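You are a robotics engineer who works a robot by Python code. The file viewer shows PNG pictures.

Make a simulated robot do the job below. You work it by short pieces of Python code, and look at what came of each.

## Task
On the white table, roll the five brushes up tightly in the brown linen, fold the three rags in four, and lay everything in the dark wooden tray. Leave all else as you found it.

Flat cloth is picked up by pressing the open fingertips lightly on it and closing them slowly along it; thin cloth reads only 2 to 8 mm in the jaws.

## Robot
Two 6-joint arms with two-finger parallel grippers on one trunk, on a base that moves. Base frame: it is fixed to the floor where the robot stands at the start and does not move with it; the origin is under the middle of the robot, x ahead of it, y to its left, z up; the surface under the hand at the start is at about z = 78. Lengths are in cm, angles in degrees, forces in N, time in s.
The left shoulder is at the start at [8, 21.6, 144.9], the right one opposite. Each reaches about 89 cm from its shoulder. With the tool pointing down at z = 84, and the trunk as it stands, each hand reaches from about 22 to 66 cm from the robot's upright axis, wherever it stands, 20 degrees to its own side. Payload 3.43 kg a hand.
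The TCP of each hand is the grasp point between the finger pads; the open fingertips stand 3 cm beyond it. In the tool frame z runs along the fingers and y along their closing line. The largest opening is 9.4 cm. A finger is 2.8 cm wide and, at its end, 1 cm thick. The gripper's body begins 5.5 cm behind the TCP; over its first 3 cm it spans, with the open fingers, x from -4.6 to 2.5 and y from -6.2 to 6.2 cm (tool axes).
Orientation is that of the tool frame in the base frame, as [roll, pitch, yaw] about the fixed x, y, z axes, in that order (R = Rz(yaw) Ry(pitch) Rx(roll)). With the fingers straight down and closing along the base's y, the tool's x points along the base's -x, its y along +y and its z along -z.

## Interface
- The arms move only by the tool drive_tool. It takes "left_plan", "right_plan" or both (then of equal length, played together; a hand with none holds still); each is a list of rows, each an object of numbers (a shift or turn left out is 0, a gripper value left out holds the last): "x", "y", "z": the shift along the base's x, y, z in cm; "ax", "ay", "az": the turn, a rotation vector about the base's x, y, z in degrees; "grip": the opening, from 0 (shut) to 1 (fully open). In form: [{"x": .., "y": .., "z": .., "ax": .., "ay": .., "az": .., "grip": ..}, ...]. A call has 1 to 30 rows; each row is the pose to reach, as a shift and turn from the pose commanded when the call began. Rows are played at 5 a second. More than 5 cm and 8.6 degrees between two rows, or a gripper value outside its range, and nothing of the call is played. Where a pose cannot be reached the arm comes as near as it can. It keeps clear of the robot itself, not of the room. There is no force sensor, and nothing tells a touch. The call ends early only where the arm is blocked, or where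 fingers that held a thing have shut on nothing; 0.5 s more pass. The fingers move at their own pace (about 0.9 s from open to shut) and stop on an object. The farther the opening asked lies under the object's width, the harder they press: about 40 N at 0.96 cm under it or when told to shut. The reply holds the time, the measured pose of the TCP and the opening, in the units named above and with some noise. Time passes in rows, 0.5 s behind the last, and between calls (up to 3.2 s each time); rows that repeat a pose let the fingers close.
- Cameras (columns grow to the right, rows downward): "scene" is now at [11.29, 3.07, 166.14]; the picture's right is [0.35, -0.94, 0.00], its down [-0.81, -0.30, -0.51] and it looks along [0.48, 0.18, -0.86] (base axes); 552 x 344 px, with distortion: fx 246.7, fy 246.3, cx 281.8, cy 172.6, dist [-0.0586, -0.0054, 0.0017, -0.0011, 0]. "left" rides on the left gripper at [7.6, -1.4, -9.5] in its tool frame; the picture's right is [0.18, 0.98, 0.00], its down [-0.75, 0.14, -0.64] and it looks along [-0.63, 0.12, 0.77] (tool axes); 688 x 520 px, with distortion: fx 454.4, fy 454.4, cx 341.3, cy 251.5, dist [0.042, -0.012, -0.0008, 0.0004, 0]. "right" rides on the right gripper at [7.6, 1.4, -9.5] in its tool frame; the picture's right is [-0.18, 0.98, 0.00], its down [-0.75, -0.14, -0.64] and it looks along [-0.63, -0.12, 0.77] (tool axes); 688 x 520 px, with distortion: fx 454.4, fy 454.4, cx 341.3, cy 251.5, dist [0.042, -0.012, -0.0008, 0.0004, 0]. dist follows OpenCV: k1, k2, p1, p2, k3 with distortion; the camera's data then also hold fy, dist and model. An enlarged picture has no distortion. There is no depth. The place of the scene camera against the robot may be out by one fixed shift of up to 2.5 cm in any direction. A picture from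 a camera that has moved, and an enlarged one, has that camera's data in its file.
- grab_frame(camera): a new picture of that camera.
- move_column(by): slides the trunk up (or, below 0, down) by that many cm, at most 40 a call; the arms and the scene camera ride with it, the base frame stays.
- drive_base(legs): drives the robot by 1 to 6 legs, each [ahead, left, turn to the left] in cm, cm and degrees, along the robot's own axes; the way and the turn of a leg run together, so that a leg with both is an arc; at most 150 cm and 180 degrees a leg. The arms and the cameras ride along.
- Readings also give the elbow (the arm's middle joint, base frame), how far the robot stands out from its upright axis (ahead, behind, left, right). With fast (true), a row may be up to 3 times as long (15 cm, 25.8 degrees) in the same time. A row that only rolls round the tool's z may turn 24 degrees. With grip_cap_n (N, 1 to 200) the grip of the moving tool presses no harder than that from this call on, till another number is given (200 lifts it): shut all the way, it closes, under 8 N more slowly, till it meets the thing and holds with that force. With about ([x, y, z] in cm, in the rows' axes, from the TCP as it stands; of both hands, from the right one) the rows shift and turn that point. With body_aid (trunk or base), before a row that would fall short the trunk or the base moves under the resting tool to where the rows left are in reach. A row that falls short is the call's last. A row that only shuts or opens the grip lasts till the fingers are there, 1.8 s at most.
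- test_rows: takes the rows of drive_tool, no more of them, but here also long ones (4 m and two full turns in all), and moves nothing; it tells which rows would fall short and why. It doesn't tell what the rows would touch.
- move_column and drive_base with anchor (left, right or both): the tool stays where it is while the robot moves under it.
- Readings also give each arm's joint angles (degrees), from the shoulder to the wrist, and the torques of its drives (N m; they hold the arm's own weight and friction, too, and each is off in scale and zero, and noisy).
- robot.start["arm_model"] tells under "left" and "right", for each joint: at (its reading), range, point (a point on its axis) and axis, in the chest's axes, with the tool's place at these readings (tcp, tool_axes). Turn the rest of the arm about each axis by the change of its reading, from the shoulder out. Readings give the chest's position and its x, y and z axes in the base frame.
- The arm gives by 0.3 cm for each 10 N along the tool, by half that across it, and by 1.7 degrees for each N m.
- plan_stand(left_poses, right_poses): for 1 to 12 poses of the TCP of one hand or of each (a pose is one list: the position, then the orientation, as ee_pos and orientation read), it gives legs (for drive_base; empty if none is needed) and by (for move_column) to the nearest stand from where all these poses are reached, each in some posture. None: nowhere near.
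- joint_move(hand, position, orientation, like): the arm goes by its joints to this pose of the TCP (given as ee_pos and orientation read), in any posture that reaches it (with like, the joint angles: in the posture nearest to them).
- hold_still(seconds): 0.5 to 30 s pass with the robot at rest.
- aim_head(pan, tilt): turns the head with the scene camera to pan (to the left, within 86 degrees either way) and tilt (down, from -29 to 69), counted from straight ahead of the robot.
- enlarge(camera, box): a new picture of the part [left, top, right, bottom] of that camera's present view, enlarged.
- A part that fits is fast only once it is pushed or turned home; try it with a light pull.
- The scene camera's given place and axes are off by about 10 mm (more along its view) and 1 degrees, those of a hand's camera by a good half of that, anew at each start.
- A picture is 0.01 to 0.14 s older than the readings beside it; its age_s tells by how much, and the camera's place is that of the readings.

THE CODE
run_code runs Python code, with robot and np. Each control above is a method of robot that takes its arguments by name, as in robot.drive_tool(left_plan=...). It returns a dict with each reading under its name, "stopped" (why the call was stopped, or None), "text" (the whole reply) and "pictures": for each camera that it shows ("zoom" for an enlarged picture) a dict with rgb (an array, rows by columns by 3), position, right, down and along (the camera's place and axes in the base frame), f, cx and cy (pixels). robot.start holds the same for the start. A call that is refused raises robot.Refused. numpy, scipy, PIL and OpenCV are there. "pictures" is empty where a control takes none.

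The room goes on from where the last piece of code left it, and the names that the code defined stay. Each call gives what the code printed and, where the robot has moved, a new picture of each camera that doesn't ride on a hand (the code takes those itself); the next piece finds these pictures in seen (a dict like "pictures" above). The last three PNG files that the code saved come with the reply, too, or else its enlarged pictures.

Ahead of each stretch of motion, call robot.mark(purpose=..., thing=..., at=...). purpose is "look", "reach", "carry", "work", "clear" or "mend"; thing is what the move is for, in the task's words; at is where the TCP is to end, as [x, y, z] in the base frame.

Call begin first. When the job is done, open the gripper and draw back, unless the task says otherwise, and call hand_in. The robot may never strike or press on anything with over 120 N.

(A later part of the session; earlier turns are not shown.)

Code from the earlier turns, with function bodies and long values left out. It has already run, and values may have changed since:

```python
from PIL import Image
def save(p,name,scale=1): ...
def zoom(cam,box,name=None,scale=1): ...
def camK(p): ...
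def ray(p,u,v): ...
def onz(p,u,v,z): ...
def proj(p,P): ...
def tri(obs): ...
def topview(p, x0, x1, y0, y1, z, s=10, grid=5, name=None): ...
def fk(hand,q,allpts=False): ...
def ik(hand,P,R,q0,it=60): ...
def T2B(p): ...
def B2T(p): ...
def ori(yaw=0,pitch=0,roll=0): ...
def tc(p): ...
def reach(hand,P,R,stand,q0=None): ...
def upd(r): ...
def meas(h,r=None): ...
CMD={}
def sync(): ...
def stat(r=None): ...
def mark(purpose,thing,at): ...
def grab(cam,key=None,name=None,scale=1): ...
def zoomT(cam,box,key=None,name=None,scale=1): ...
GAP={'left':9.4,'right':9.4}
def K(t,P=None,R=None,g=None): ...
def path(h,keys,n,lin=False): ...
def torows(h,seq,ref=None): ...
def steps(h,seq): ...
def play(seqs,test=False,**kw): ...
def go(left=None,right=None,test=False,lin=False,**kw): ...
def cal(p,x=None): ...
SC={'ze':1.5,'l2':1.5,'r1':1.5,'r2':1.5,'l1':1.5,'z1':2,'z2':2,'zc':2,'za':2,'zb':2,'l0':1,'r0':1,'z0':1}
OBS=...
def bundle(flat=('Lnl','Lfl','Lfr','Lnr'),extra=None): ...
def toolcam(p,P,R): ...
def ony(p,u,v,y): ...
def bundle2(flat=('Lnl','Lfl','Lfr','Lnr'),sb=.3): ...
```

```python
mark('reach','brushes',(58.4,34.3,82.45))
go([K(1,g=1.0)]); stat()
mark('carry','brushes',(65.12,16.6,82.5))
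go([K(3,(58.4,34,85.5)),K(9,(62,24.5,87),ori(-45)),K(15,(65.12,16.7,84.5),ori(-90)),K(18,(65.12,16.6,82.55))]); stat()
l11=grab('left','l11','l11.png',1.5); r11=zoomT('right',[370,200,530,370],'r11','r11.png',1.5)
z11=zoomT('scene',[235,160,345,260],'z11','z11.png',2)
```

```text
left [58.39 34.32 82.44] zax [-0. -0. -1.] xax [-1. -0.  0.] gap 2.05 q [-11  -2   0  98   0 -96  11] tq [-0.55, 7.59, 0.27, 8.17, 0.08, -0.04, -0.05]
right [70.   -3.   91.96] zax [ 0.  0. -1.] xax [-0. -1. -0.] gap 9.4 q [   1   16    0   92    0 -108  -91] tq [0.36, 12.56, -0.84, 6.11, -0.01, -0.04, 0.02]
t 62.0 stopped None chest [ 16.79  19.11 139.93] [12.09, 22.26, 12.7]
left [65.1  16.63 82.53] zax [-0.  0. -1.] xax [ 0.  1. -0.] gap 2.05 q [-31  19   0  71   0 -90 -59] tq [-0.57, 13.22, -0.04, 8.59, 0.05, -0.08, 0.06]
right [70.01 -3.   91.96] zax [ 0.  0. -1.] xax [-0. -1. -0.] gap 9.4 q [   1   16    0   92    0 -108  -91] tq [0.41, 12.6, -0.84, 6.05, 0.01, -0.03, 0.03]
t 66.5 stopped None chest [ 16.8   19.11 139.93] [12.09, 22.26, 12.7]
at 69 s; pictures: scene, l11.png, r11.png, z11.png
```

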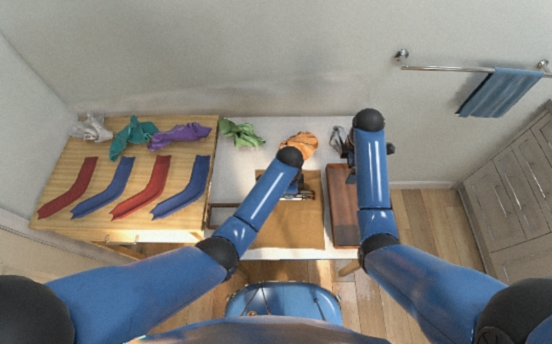

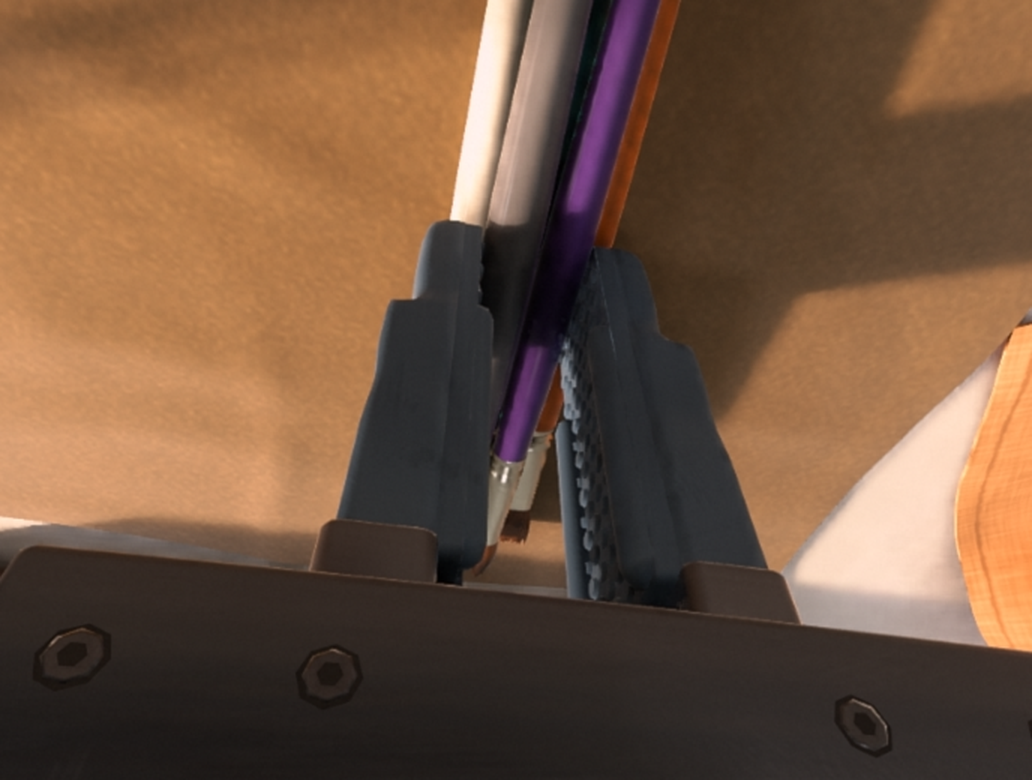

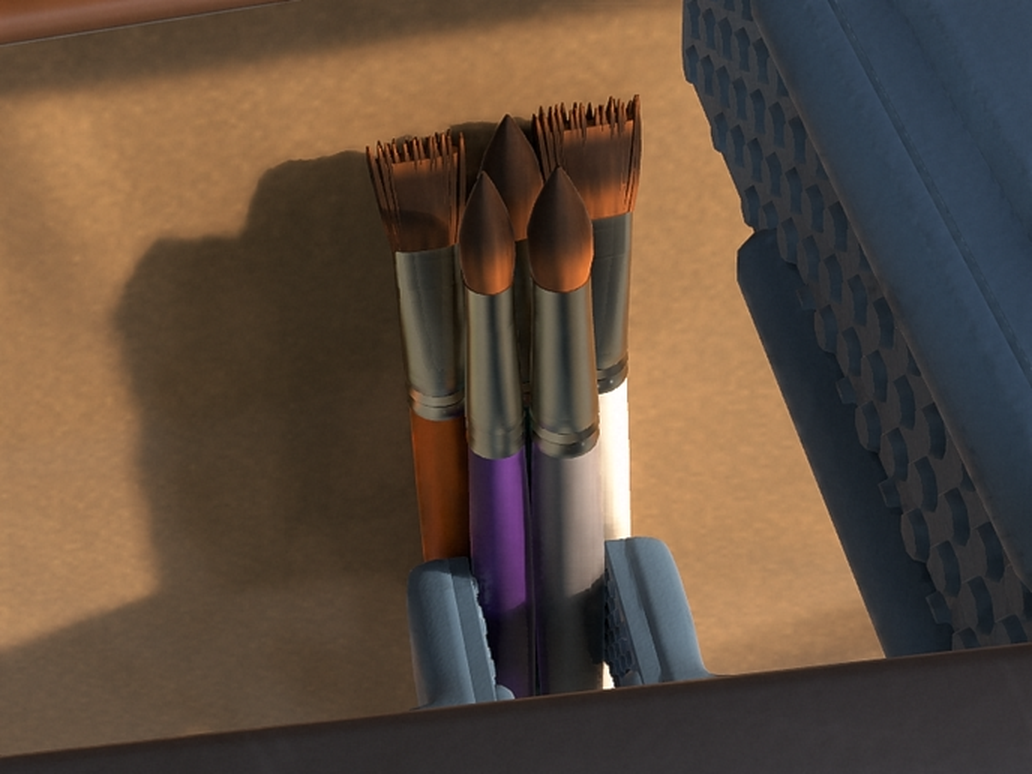

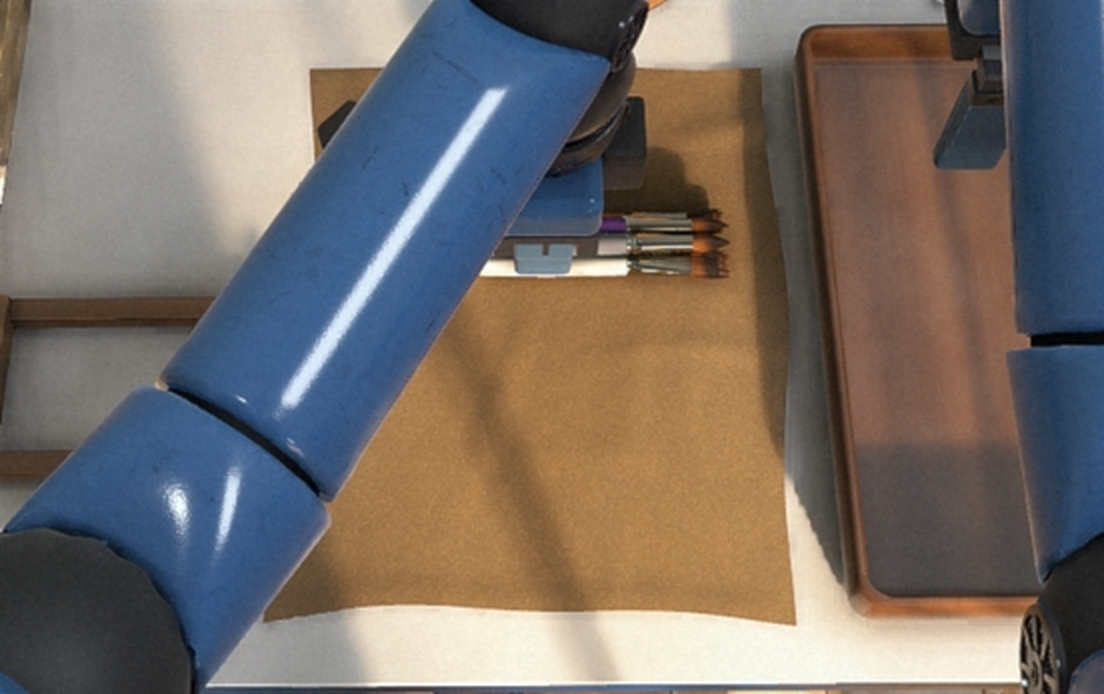

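```python
go([K(1,(65.12,16.6,82.42))])
mark('clear','brushes',(65.5,17,85))
go([K(1,g=2.7)])
L=[K(3,(65.3,16.8,85)),K(7,(71,23,86),g=3.4),K(11,(73.5,24.3,83.5))]
R_=[K(4,(70.5,0,91)),K(8,(73,8.5,87.5),g=3.4),K(11,(73.5,9.8,83.5))]
go(L,R_,test=True)
mark('reach','brown linen',(73.5,24.3,83.5))
go(L,R_); stat()
l12=grab('left','l12','l12.png',1.5); r12=grab('right','r12','r12.png',1.5)
z12=zoomT('scene',[235,150,345,250],'z12','z12.png',2)
```

```text
{'left': (np.float64(2.79), np.float64(0.0)), 'right': (np.float64(2.87), np.float64(0.0))}
every row is in reach
left [73.49 24.28 83.5 ] zax [-0. -0. -1.] xax [ 0.  1. -0.] gap 3.46 q [-19  27   0  60   0 -87 -72] tq [-0.28, 15.85, 0.28, 7.78, -0.06, 0.13, 0.04]
right [73.45  9.78 83.49] zax [-0.    0.01 -1.  ] xax [ 0.   -1.   -0.01] gap 3.4 q [-14  25   0  64   0 -88 -76] tq [0.25, 14.63, -0.81, 6.38, 0.0, -0.02, 0.04]
t 75.5 stopped None chest [ 16.81  19.1  139.93] [12.09, 22.26, 12.7]
at 76 s; pictures: scene, l12.png, r12.png, z12.png
```

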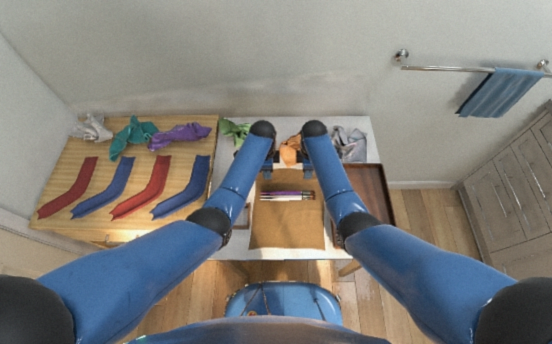

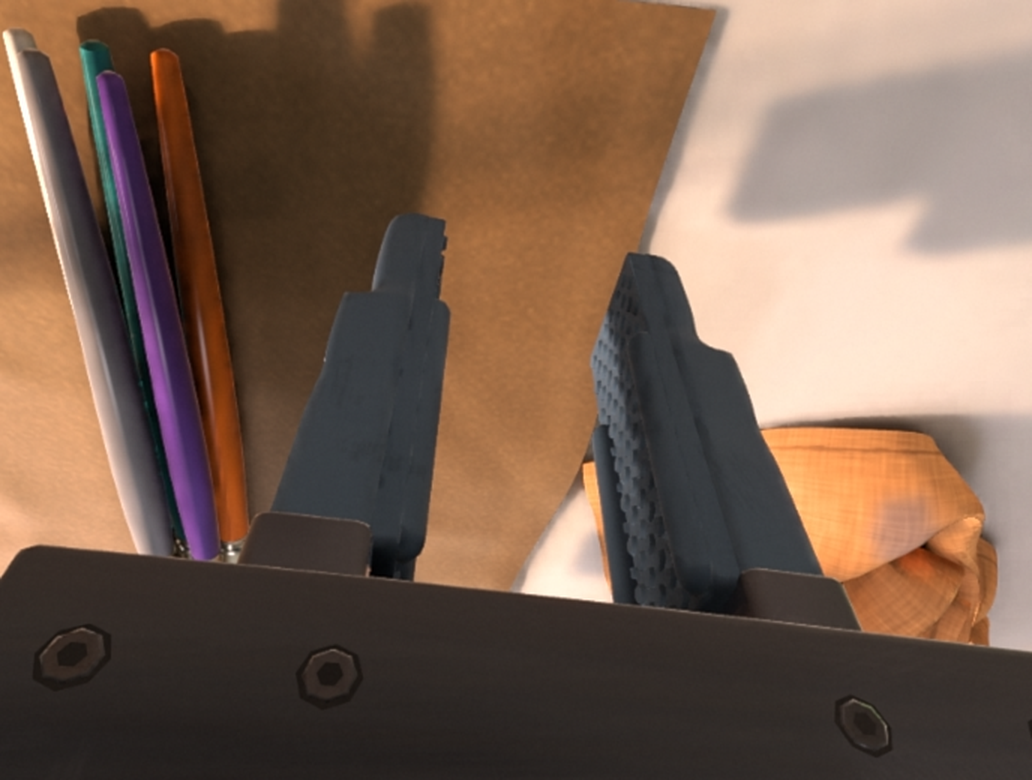

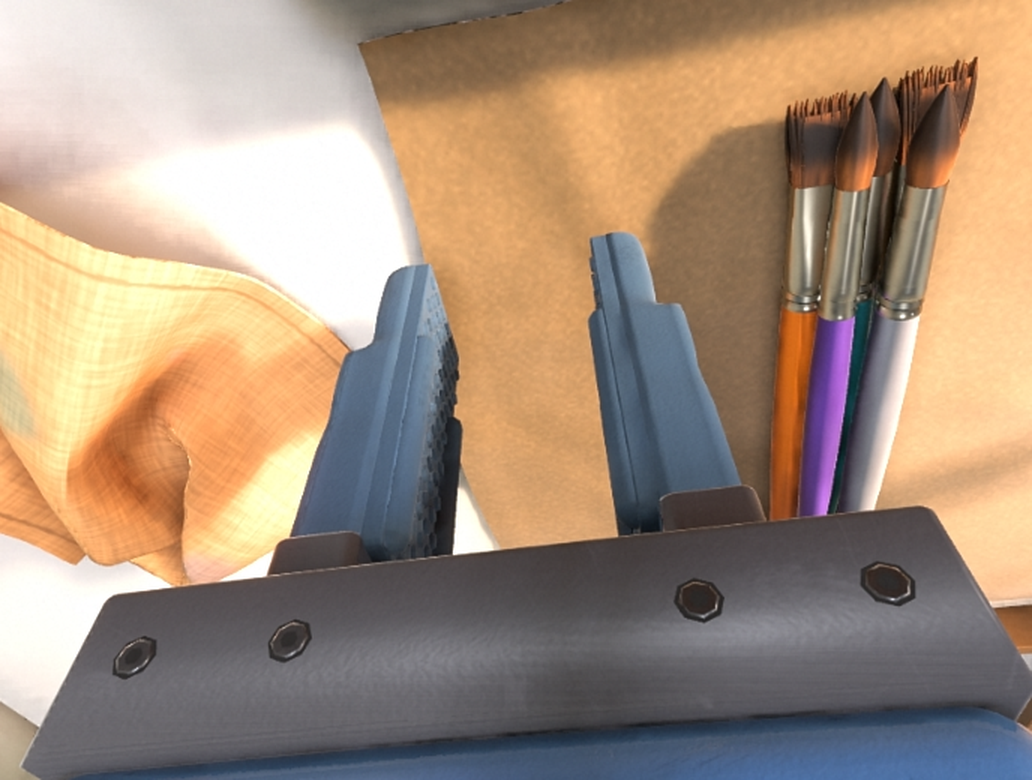

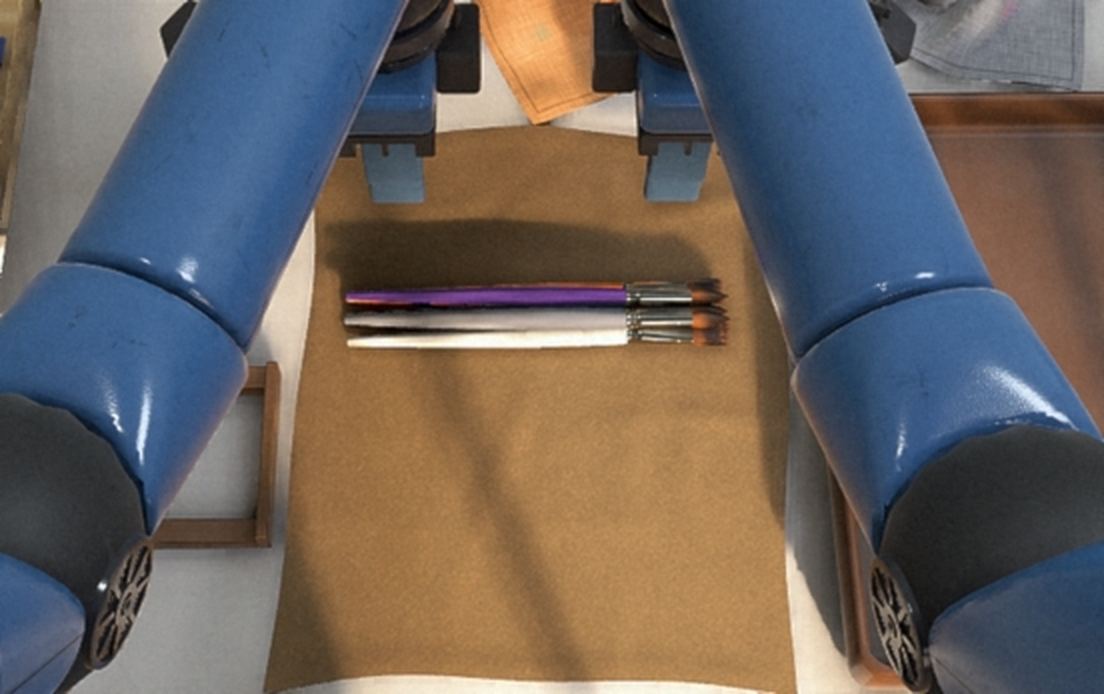

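```python
SC.update(l12=1.5,r12=1.5,z12=2,z7=2)
OBS['Lfl']+=[('l12',716,9),('z7',310,69)]; OBS['Lfr']+=[('r12',359,44),('z7',761,69)]; OBS['orc']+=[('l12',583,464),('z7',535,54)]
OBS['gtip2']=[('r12',947,84),('z12',730,316)]
X=bundle2()
for n in X: print(n,X[n])
a=topview(cal('l12'),60,82,2,32,78.25,s=22,grid=1); b=topview(cal('r12'),60,82,2,32,78.25,s=22,grid=1)
Image.fromarray(np.hstack([a,b])).save('t0.png')
```

```text
orc zc [-1.79  0.19] 1.0381857767331306
fr1 [-0.14  0.1 ]
fr1 [-0.28  0.23]
fr2 [-0.13  0.29]
fr2 [-0.18 -1.48]
fl [0.47 0.3 ]
fl [0.06 0.08]
fl [ 0.08 -0.3 ]
l2 [-0.36 -0.06]
l2 [-0.01 -0.9 ]
l2 [-0.38  1.15]
{'scene': array([ 0.58, -0.25,  1.15, -0.97, -0.42,  0.15]), 'left': array([-0.36, -0.45,  0.6 , -0.45,  0.28, -0.24]), 'right': array([-0.29, -0.37, -1.11, -0.17,  0.32, -0.11])} 
zt,bx,by,bh,w,zf,dy [78.18 -0.1   0.11  0.01  1.36  2.98  0.04] +- [0.16 0.13 0.17 0.14 0.03 0.1  0.04] rms 0.47 max 1.9
[0.56 0.57 0.38 0.35 0.34 0.16 0.09 0.09 0.16 0.22 0.33 0.27 0.08 0.1  0.17 0.24 0.21 0.2 ]
gtip [68.05 32.06 79.82]
ptip [67.86 34.65 79.9 ]
ttip [67.83 39.79 79.98]
gend [48.29 31.97 79.42]
pend [48.21 34.57 79.47]
oend [48.27 42.37 79.32]
Lnl [45.92 30.09 78.17]
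Lfl [75.92 29.48 78.17]
Lfr [75.84  4.41 78.21]
Lnr [45.74  4.97 78.18]
orc [76.83 16.89 78.03]
Tnl [42.71 45.23 78.51]
rackfl [61.83 44.37 79.69]
rackfr [61.8  30.05 79.77]
gtip2 [64.47  6.97 79.51]
at 76 s; pictures: t0.png
```

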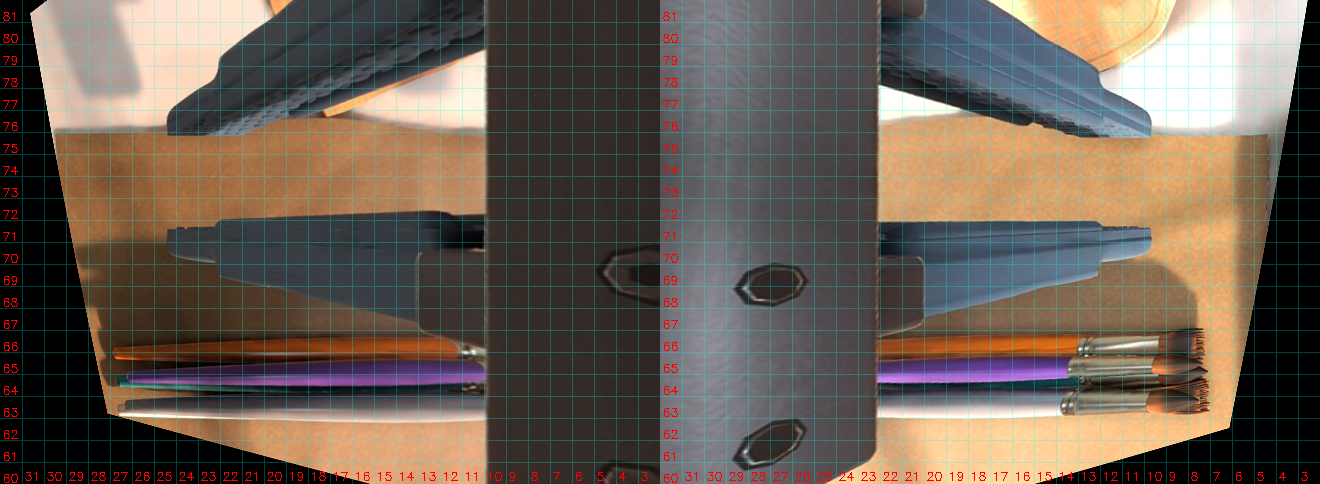

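```python
mark('reach','brown linen',(73.7,24.3,81))
go([K(2,(73.7,24.3,81.8)),K(4,(73.7,24.3,81.0))],[K(2,(73.65,9.8,81.8)),K(4,(73.65,9.8,81.0))]); stat()
l13=grab('left','l13','l13.png',1.5); r13=grab('right','r13','r13.png',1.5)
```

```text
left [73.72 24.26 81.17] zax [ 0.01 -0.   -1.  ] xax [ 0.  1. -0.] gap 3.35 q [-19  29   0  53   0 -81 -72] tq [-0.62, 13.13, 0.34, 6.56, 0.14, -0.12, 0.04]
right [73.62  9.8  81.13] zax [ 0.    0.01 -1.  ] xax [ 0.   -1.   -0.01] gap 3.4 q [-14  26   0  57   0 -83 -76] tq [0.42, 13.51, -0.72, 5.48, 0.02, -0.03, 0.04]
t 77.6 stopped None chest [ 16.7   19.11 139.93] [12.09, 22.26, 12.7]
at 78 s; pictures: scene, l13.png, r13.png
```

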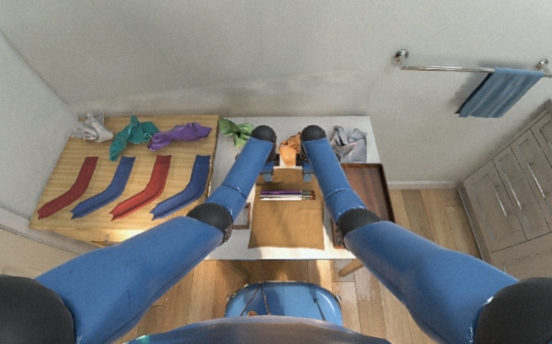

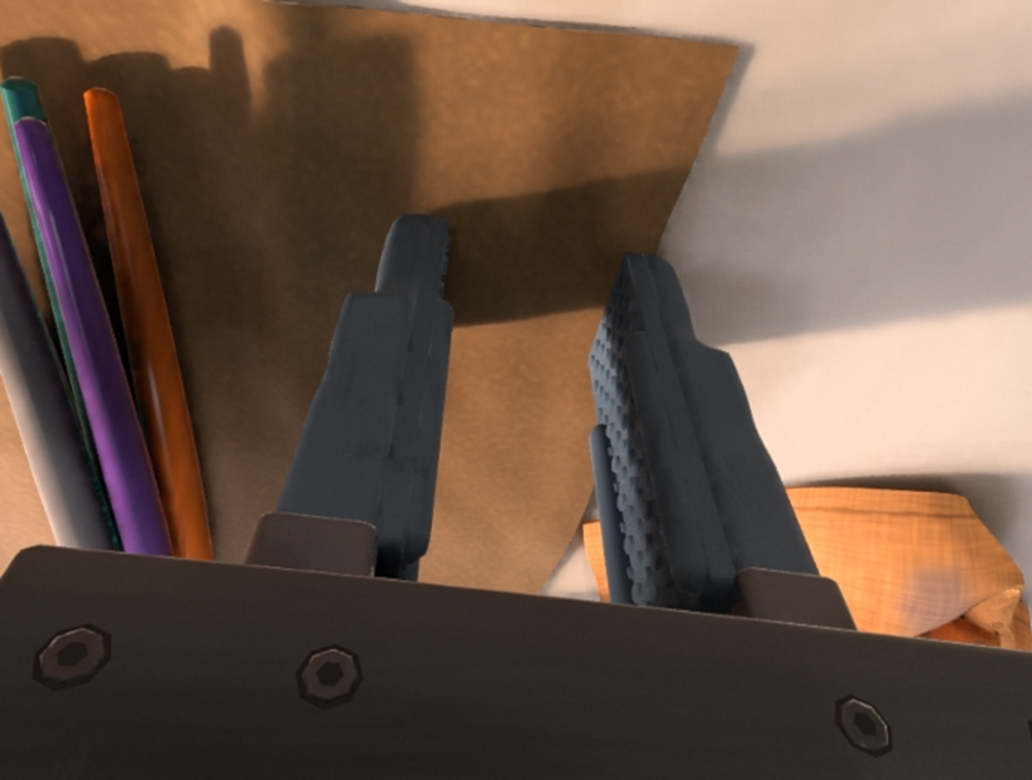

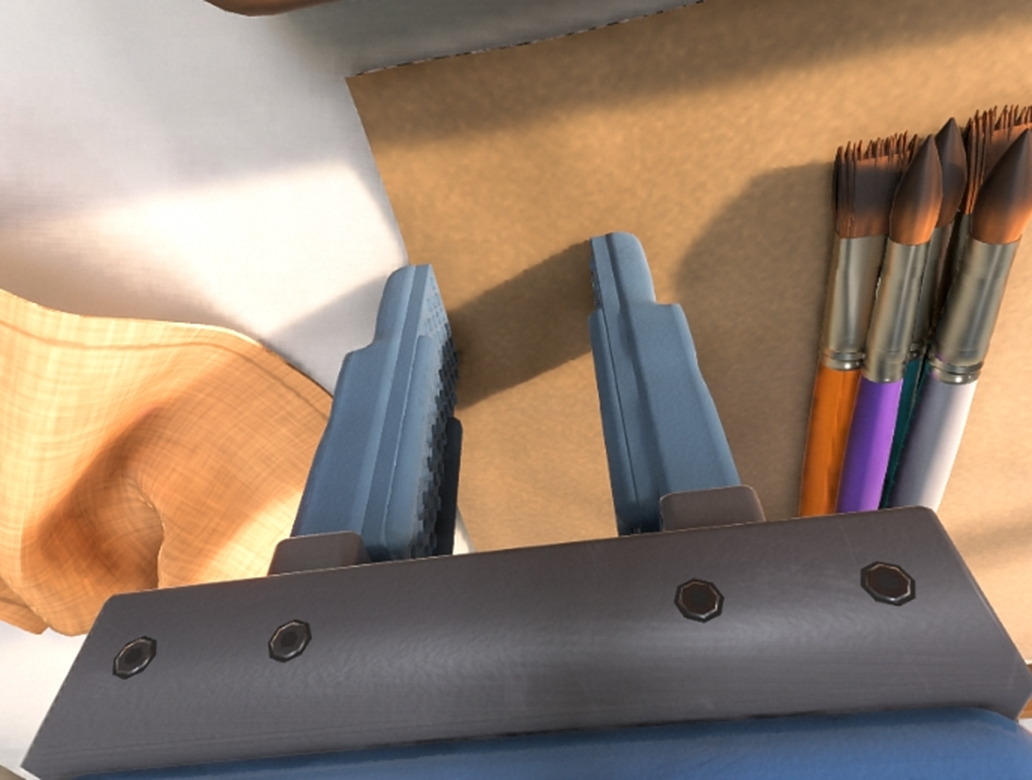

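```python
def pinch_seq(h,fixdir,g0=None,n=8,gend=0.0,frac=1.0):
    # close while one finger (on the side fixdir) stays put
    P,R=CMD[h]; g0=GAP[h] if g0 is None else g0
    gs=np.linspace(g0,gend,n+1); seq=[]
    for i in range(1,n+2):
        gm=max(gs[i-1],0.3)
        seq.append((P+np.array(fixdir,float)*frac*(g0-gm)/2+np.array([0,0,1e-3*i]),R,gs[min(i,n)]))
    return seq
mark('reach','brown linen',(72.15,24.3,81))
play({h:pinch_seq(h,(-1,0,0)) for h in ['left','right']},grip_cap_n=200); stat()
l14=grab('left','l14','l14.png',1.5); r14=grab('right','r14','r14.png',1.5)
z14=zoomT('scene',[235,150,345,250],'z14','z14.png',2)
```

```text
left [72.23 24.24 81.18] zax [ 0.01 -0.01 -1.  ] xax [-0.    1.   -0.01] gap 0.24 q [-19  26   0  58   0 -83 -71] tq [-0.25, 13.28, 0.23, 6.57, -0.06, -0.25, 0.01]
right [72.15  9.84 81.18] zax [-0.    0.01 -1.  ] xax [-0.   -1.   -0.01] gap 0.27 q [-14  23   0  62   0 -85 -76] tq [0.34, 12.46, -0.93, 5.17, -0.13, -0.21, 0.06]
t 84.4 stopped None chest [ 16.75  19.1  139.93] [12.09, 22.26, 12.7]
at 85 s; pictures: scene, l14.png, r14.png, z14.png
```

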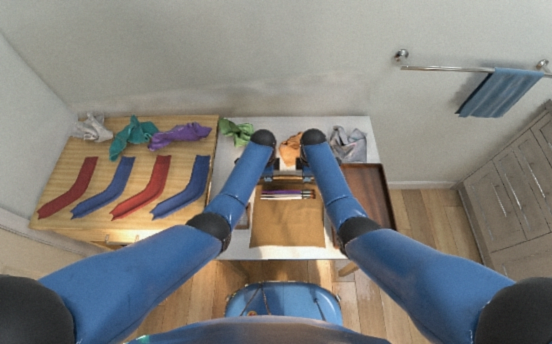

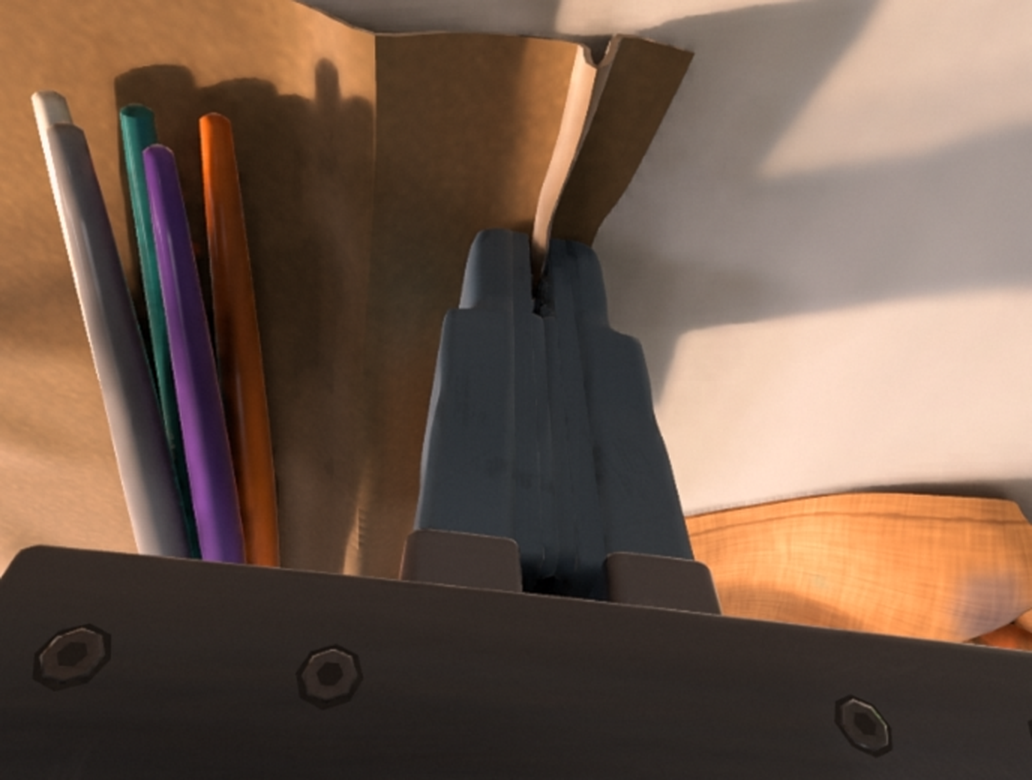

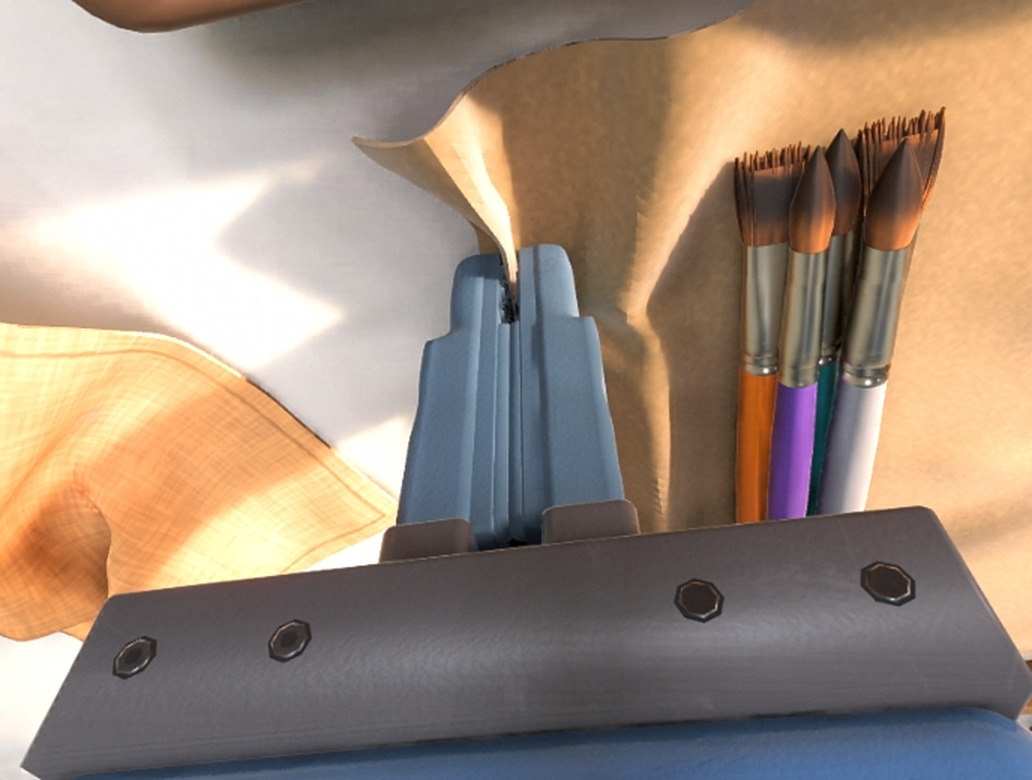

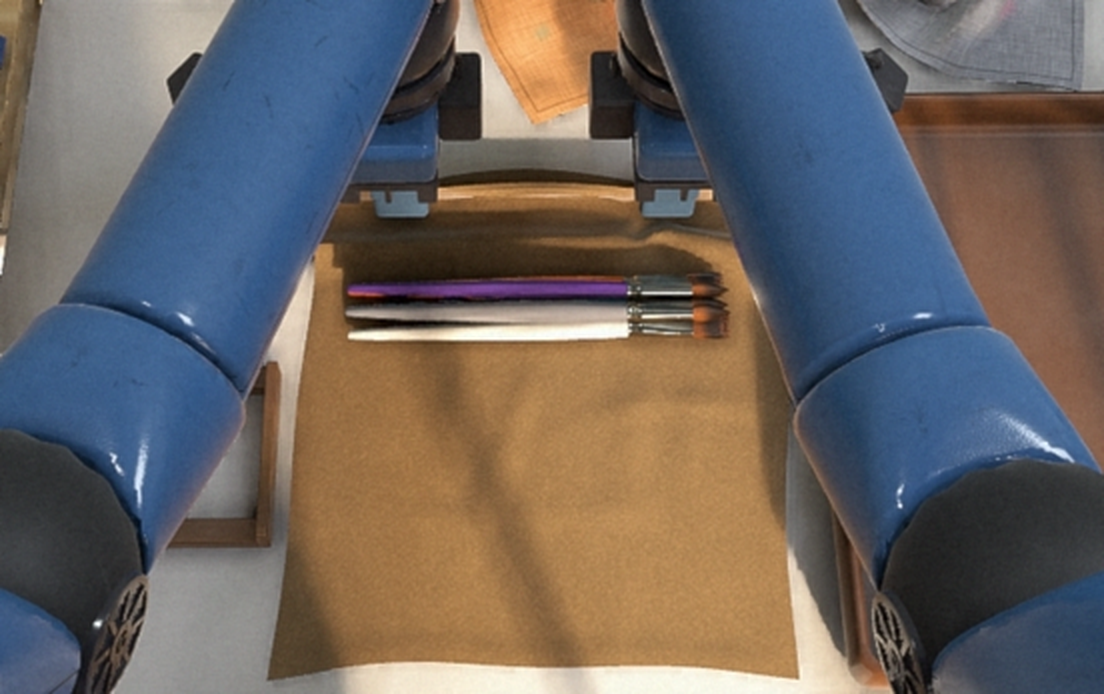

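```python
YAW={'left':-90,'right':90}
def FK_(t,h,u,v,z,pitch=0,g=None,d=3.0,yaw=None,roll=0):
    R=ori(YAW[h] if yaw is None else yaw,pitch,roll)
    return K(t,np.array([u,v,z])-d*R[:,2],R,g)
VV={'left':24.25,'right':9.85}
wp=[(3,71.9,80.0,2),(6,70.3,82.3,9),(9,67.8,83.4,17),(11,65.5,82.8,24),(13,63.9,81.3,31),(16,63.3,80.05,35)]
pl={h:[FK_(t,h,u,VV[h],z,p) for t,u,z,p in wp] for h in VV}
go(pl['left'],pl['right'],test=True)
mark('work','brown linen',pl['left'][-1]['P'])
go(pl['left'],pl['right']); stat()
def look3(n,box=[235,150,345,250]):
    grab('left','l%s'%n,'l%s.png'%n,1.5); grab('right','r%s'%n,'r%s.png'%n,1.5); zoomT('scene',box,'z%s'%n,'z%s.png'%n,2)
    SC.update({'l%s'%n:1.5,'r%s'%n:1.5,'z%s'%n:2})
look3(15)
```

```text
{'left': (np.float64(1.41), np.float64(3.5)), 'right': (np.float64(1.41), np.float64(3.5))}
every row is in reach
left [61.54 24.2  82.56] zax [ 0.57  0.   -0.82] xax [-0.  1.  0.] gap 0.24 q [-33  -8   0  98 -21 -61 -51] tq [-0.21, 6.1, 0.24, 9.19, -0.34, 0.56, -0.07]
right [61.51  9.86 82.5 ] zax [ 0.58  0.   -0.82] xax [-0. -1.  0.] gap 0.24 q [-26 -12   0 101 -18 -58 -58] tq [0.4, 4.88, -0.83, 6.45, -0.41, 0.6, 0.04]
t 88.3 stopped None chest [ 16.76  19.1  139.93] [12.09, 22.26, 12.7]
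at 88 s; pictures: scene, l15.png, r15.png, z15.png
```

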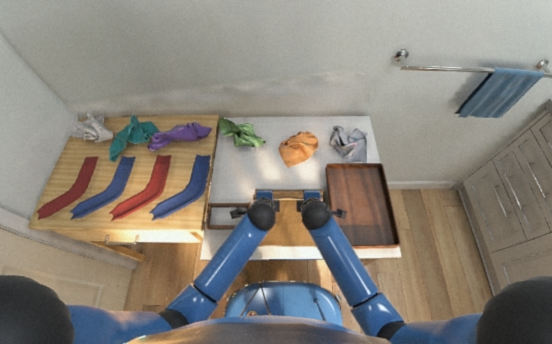

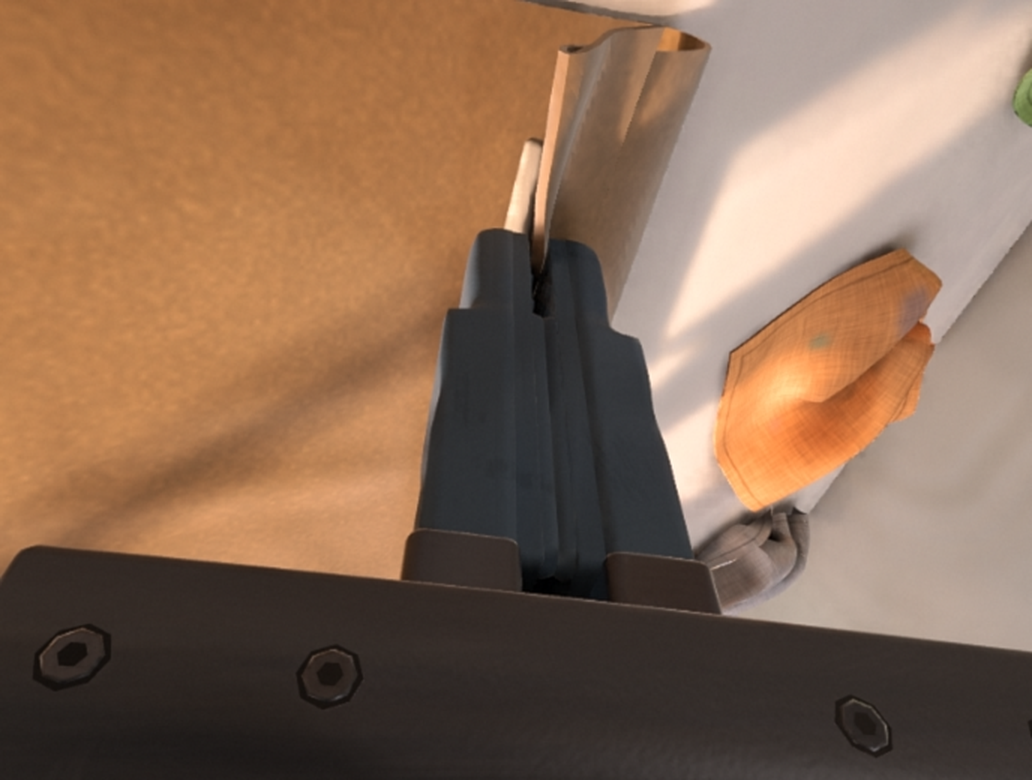

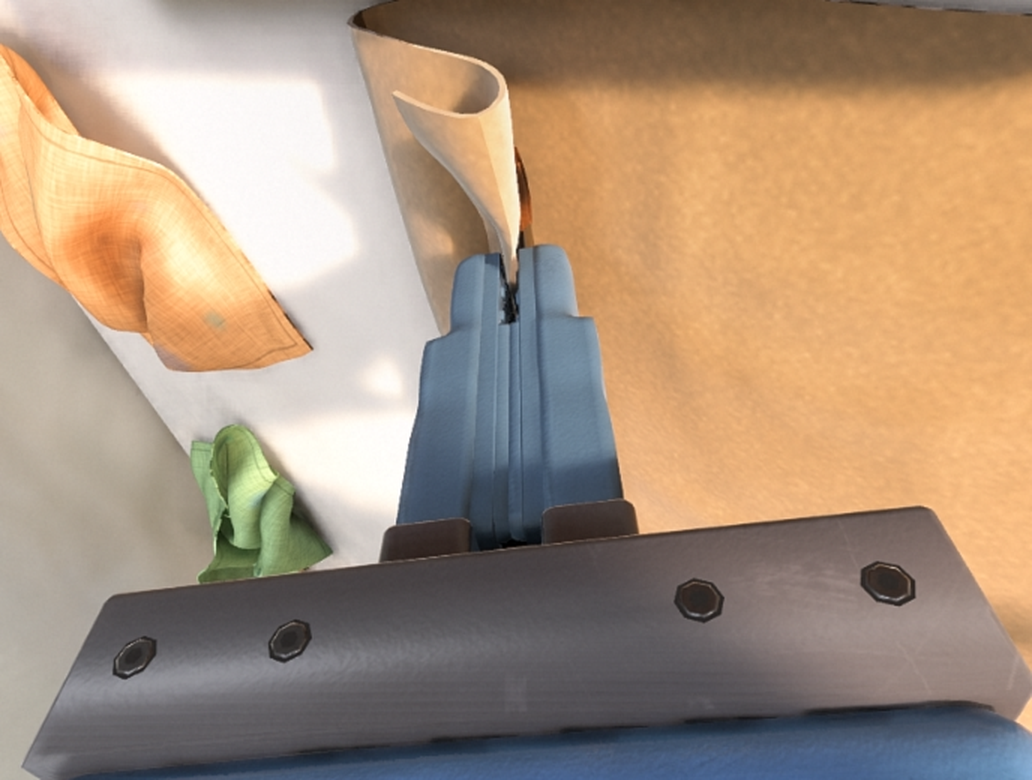

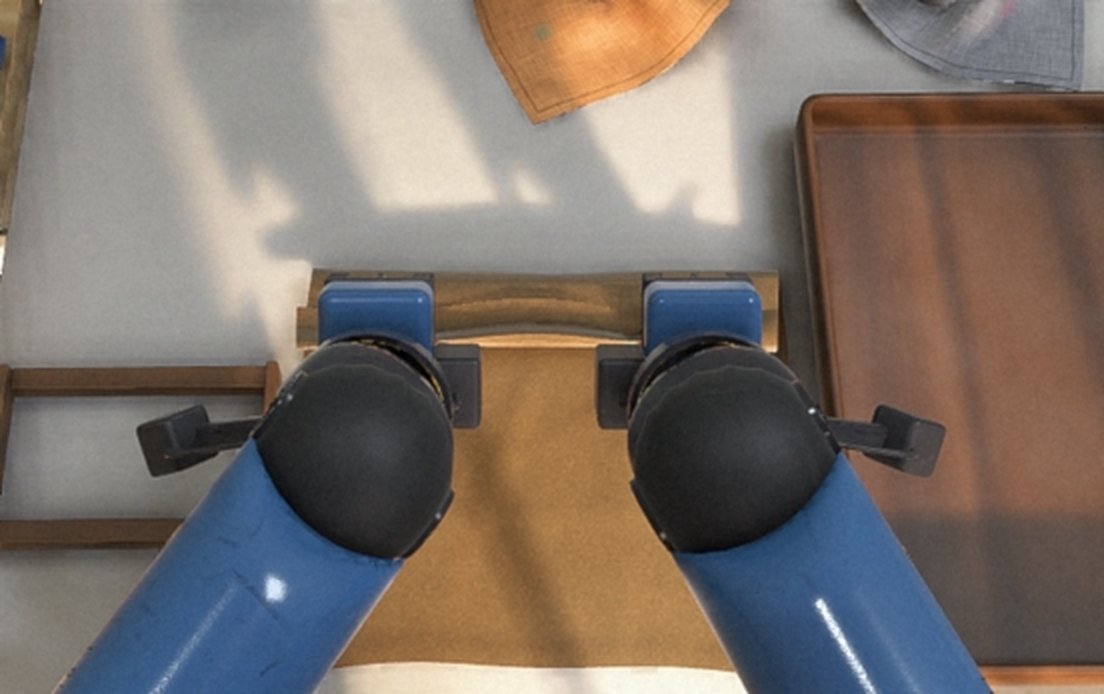

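```python
mark('reach','brown linen',(63,11,85.5))
go(None,[FK_(3,'right',61.9,9.85,80.3,25,g=3.0),FK_(7,'right',62.0,10.6,82.6,5,g=5.0)]); stat()
look3(16)
```

```text
left [61.58 24.2  82.52] zax [ 0.57  0.   -0.82] xax [-0.  1.  0.] gap 0.24 q [-33  -8   0  98 -21 -61 -51] tq [-0.62, 6.1, 0.18, 8.54, -0.37, 0.69, -0.02]
right [61.71 10.57 85.63] zax [ 0.08  0.   -1.  ] xax [ 0. -1. -0.] gap 5.0 q [-20   3   0  98  -2 -96 -70] tq [-0.04, 8.49, -0.9, 6.51, -0.13, 0.14, 0.07]
t 90.2 stopped None chest [ 16.78  19.1  139.93] [12.09, 22.26, 12.7]
at 90 s; pictures: scene, l16.png, r16.png, z16.png
```

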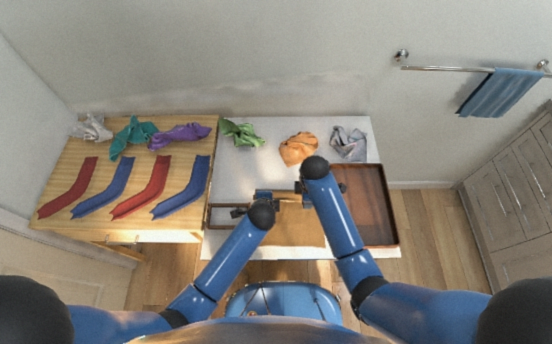

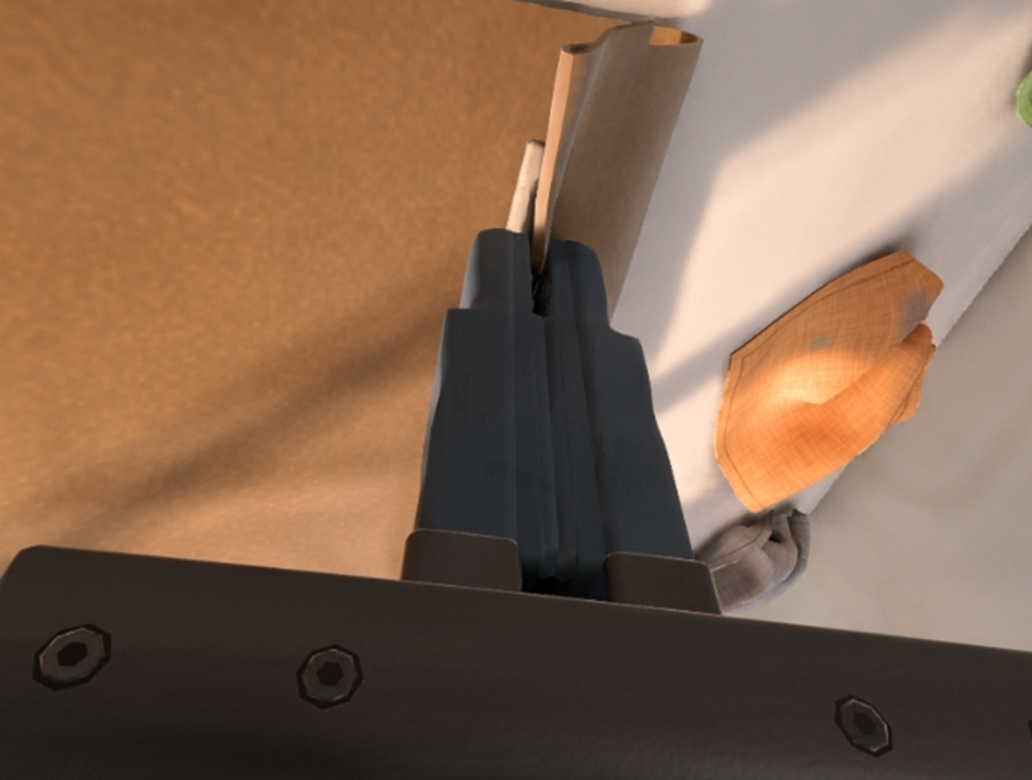

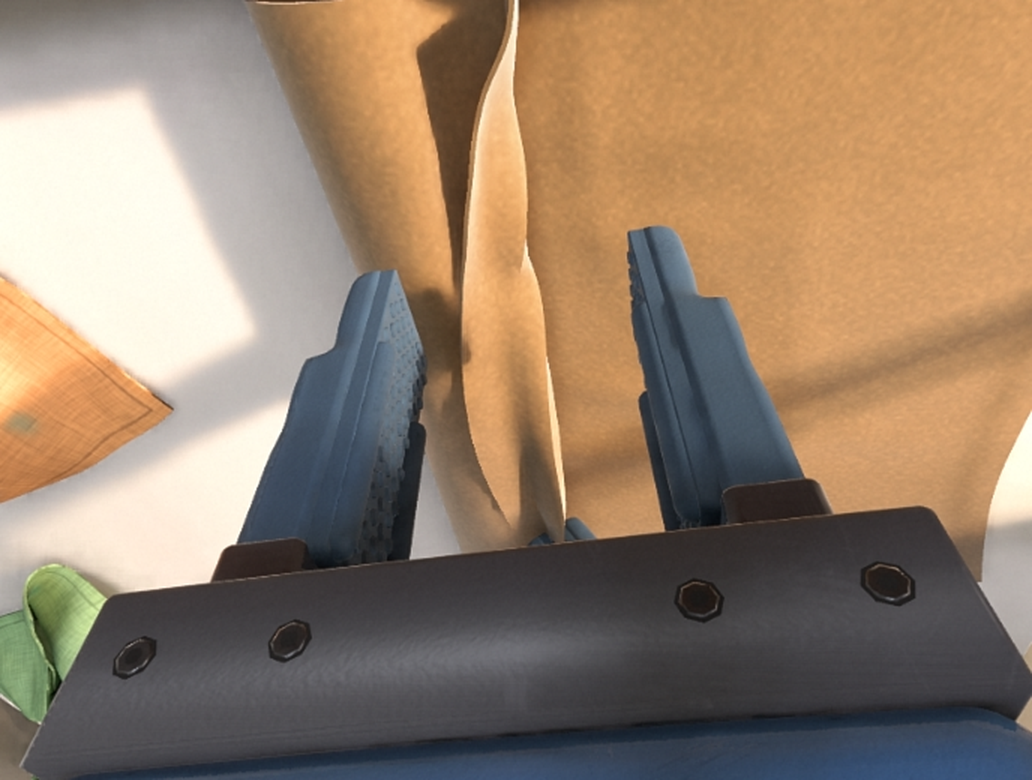

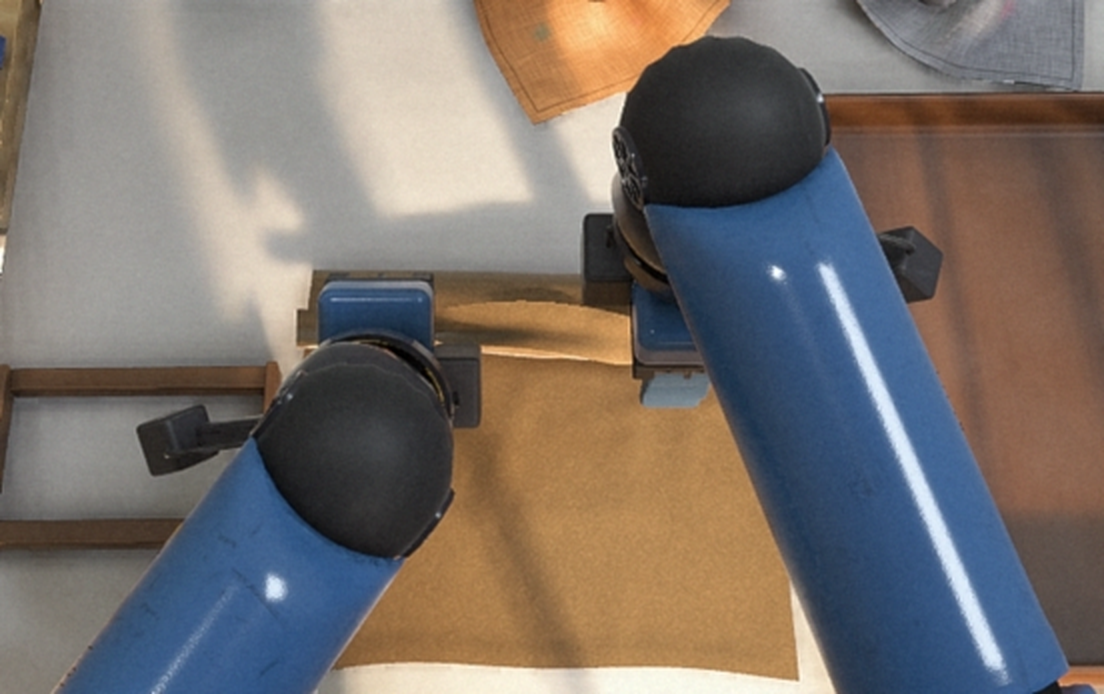

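```python
mark('work','brown linen',(60,23.5,85))
go([FK_(3,'left',61.7,24.25,80.3,25,g=3.0),FK_(6,'left',59.8,24.0,80.8,12,g=4.4),FK_(8,'left',60.2,23.6,82.4,4,g=5.0)]); stat()
look3(17)
```

```text
left [59.98 23.59 85.37] zax [ 0.07 -0.   -1.  ] xax [ 0.  1. -0.] gap 5.0 q [-27   3   0  97  -2 -96 -64] tq [-0.53, 9.19, 0.4, 7.97, -0.02, 0.03, 0.02]
right [61.73 10.58 85.6 ] zax [ 0.09  0.   -1.  ] xax [ 0. -1. -0.] gap 5.0 q [-20   3   0  98  -2 -96 -70] tq [0.49, 8.82, -0.83, 6.27, -0.02, 0.03, 0.0]
t 92.2 stopped None chest [ 16.84  19.09 139.94] [12.09, 22.26, 12.7]
at 92 s; pictures: scene, l17.png, r17.png, z17.png
```

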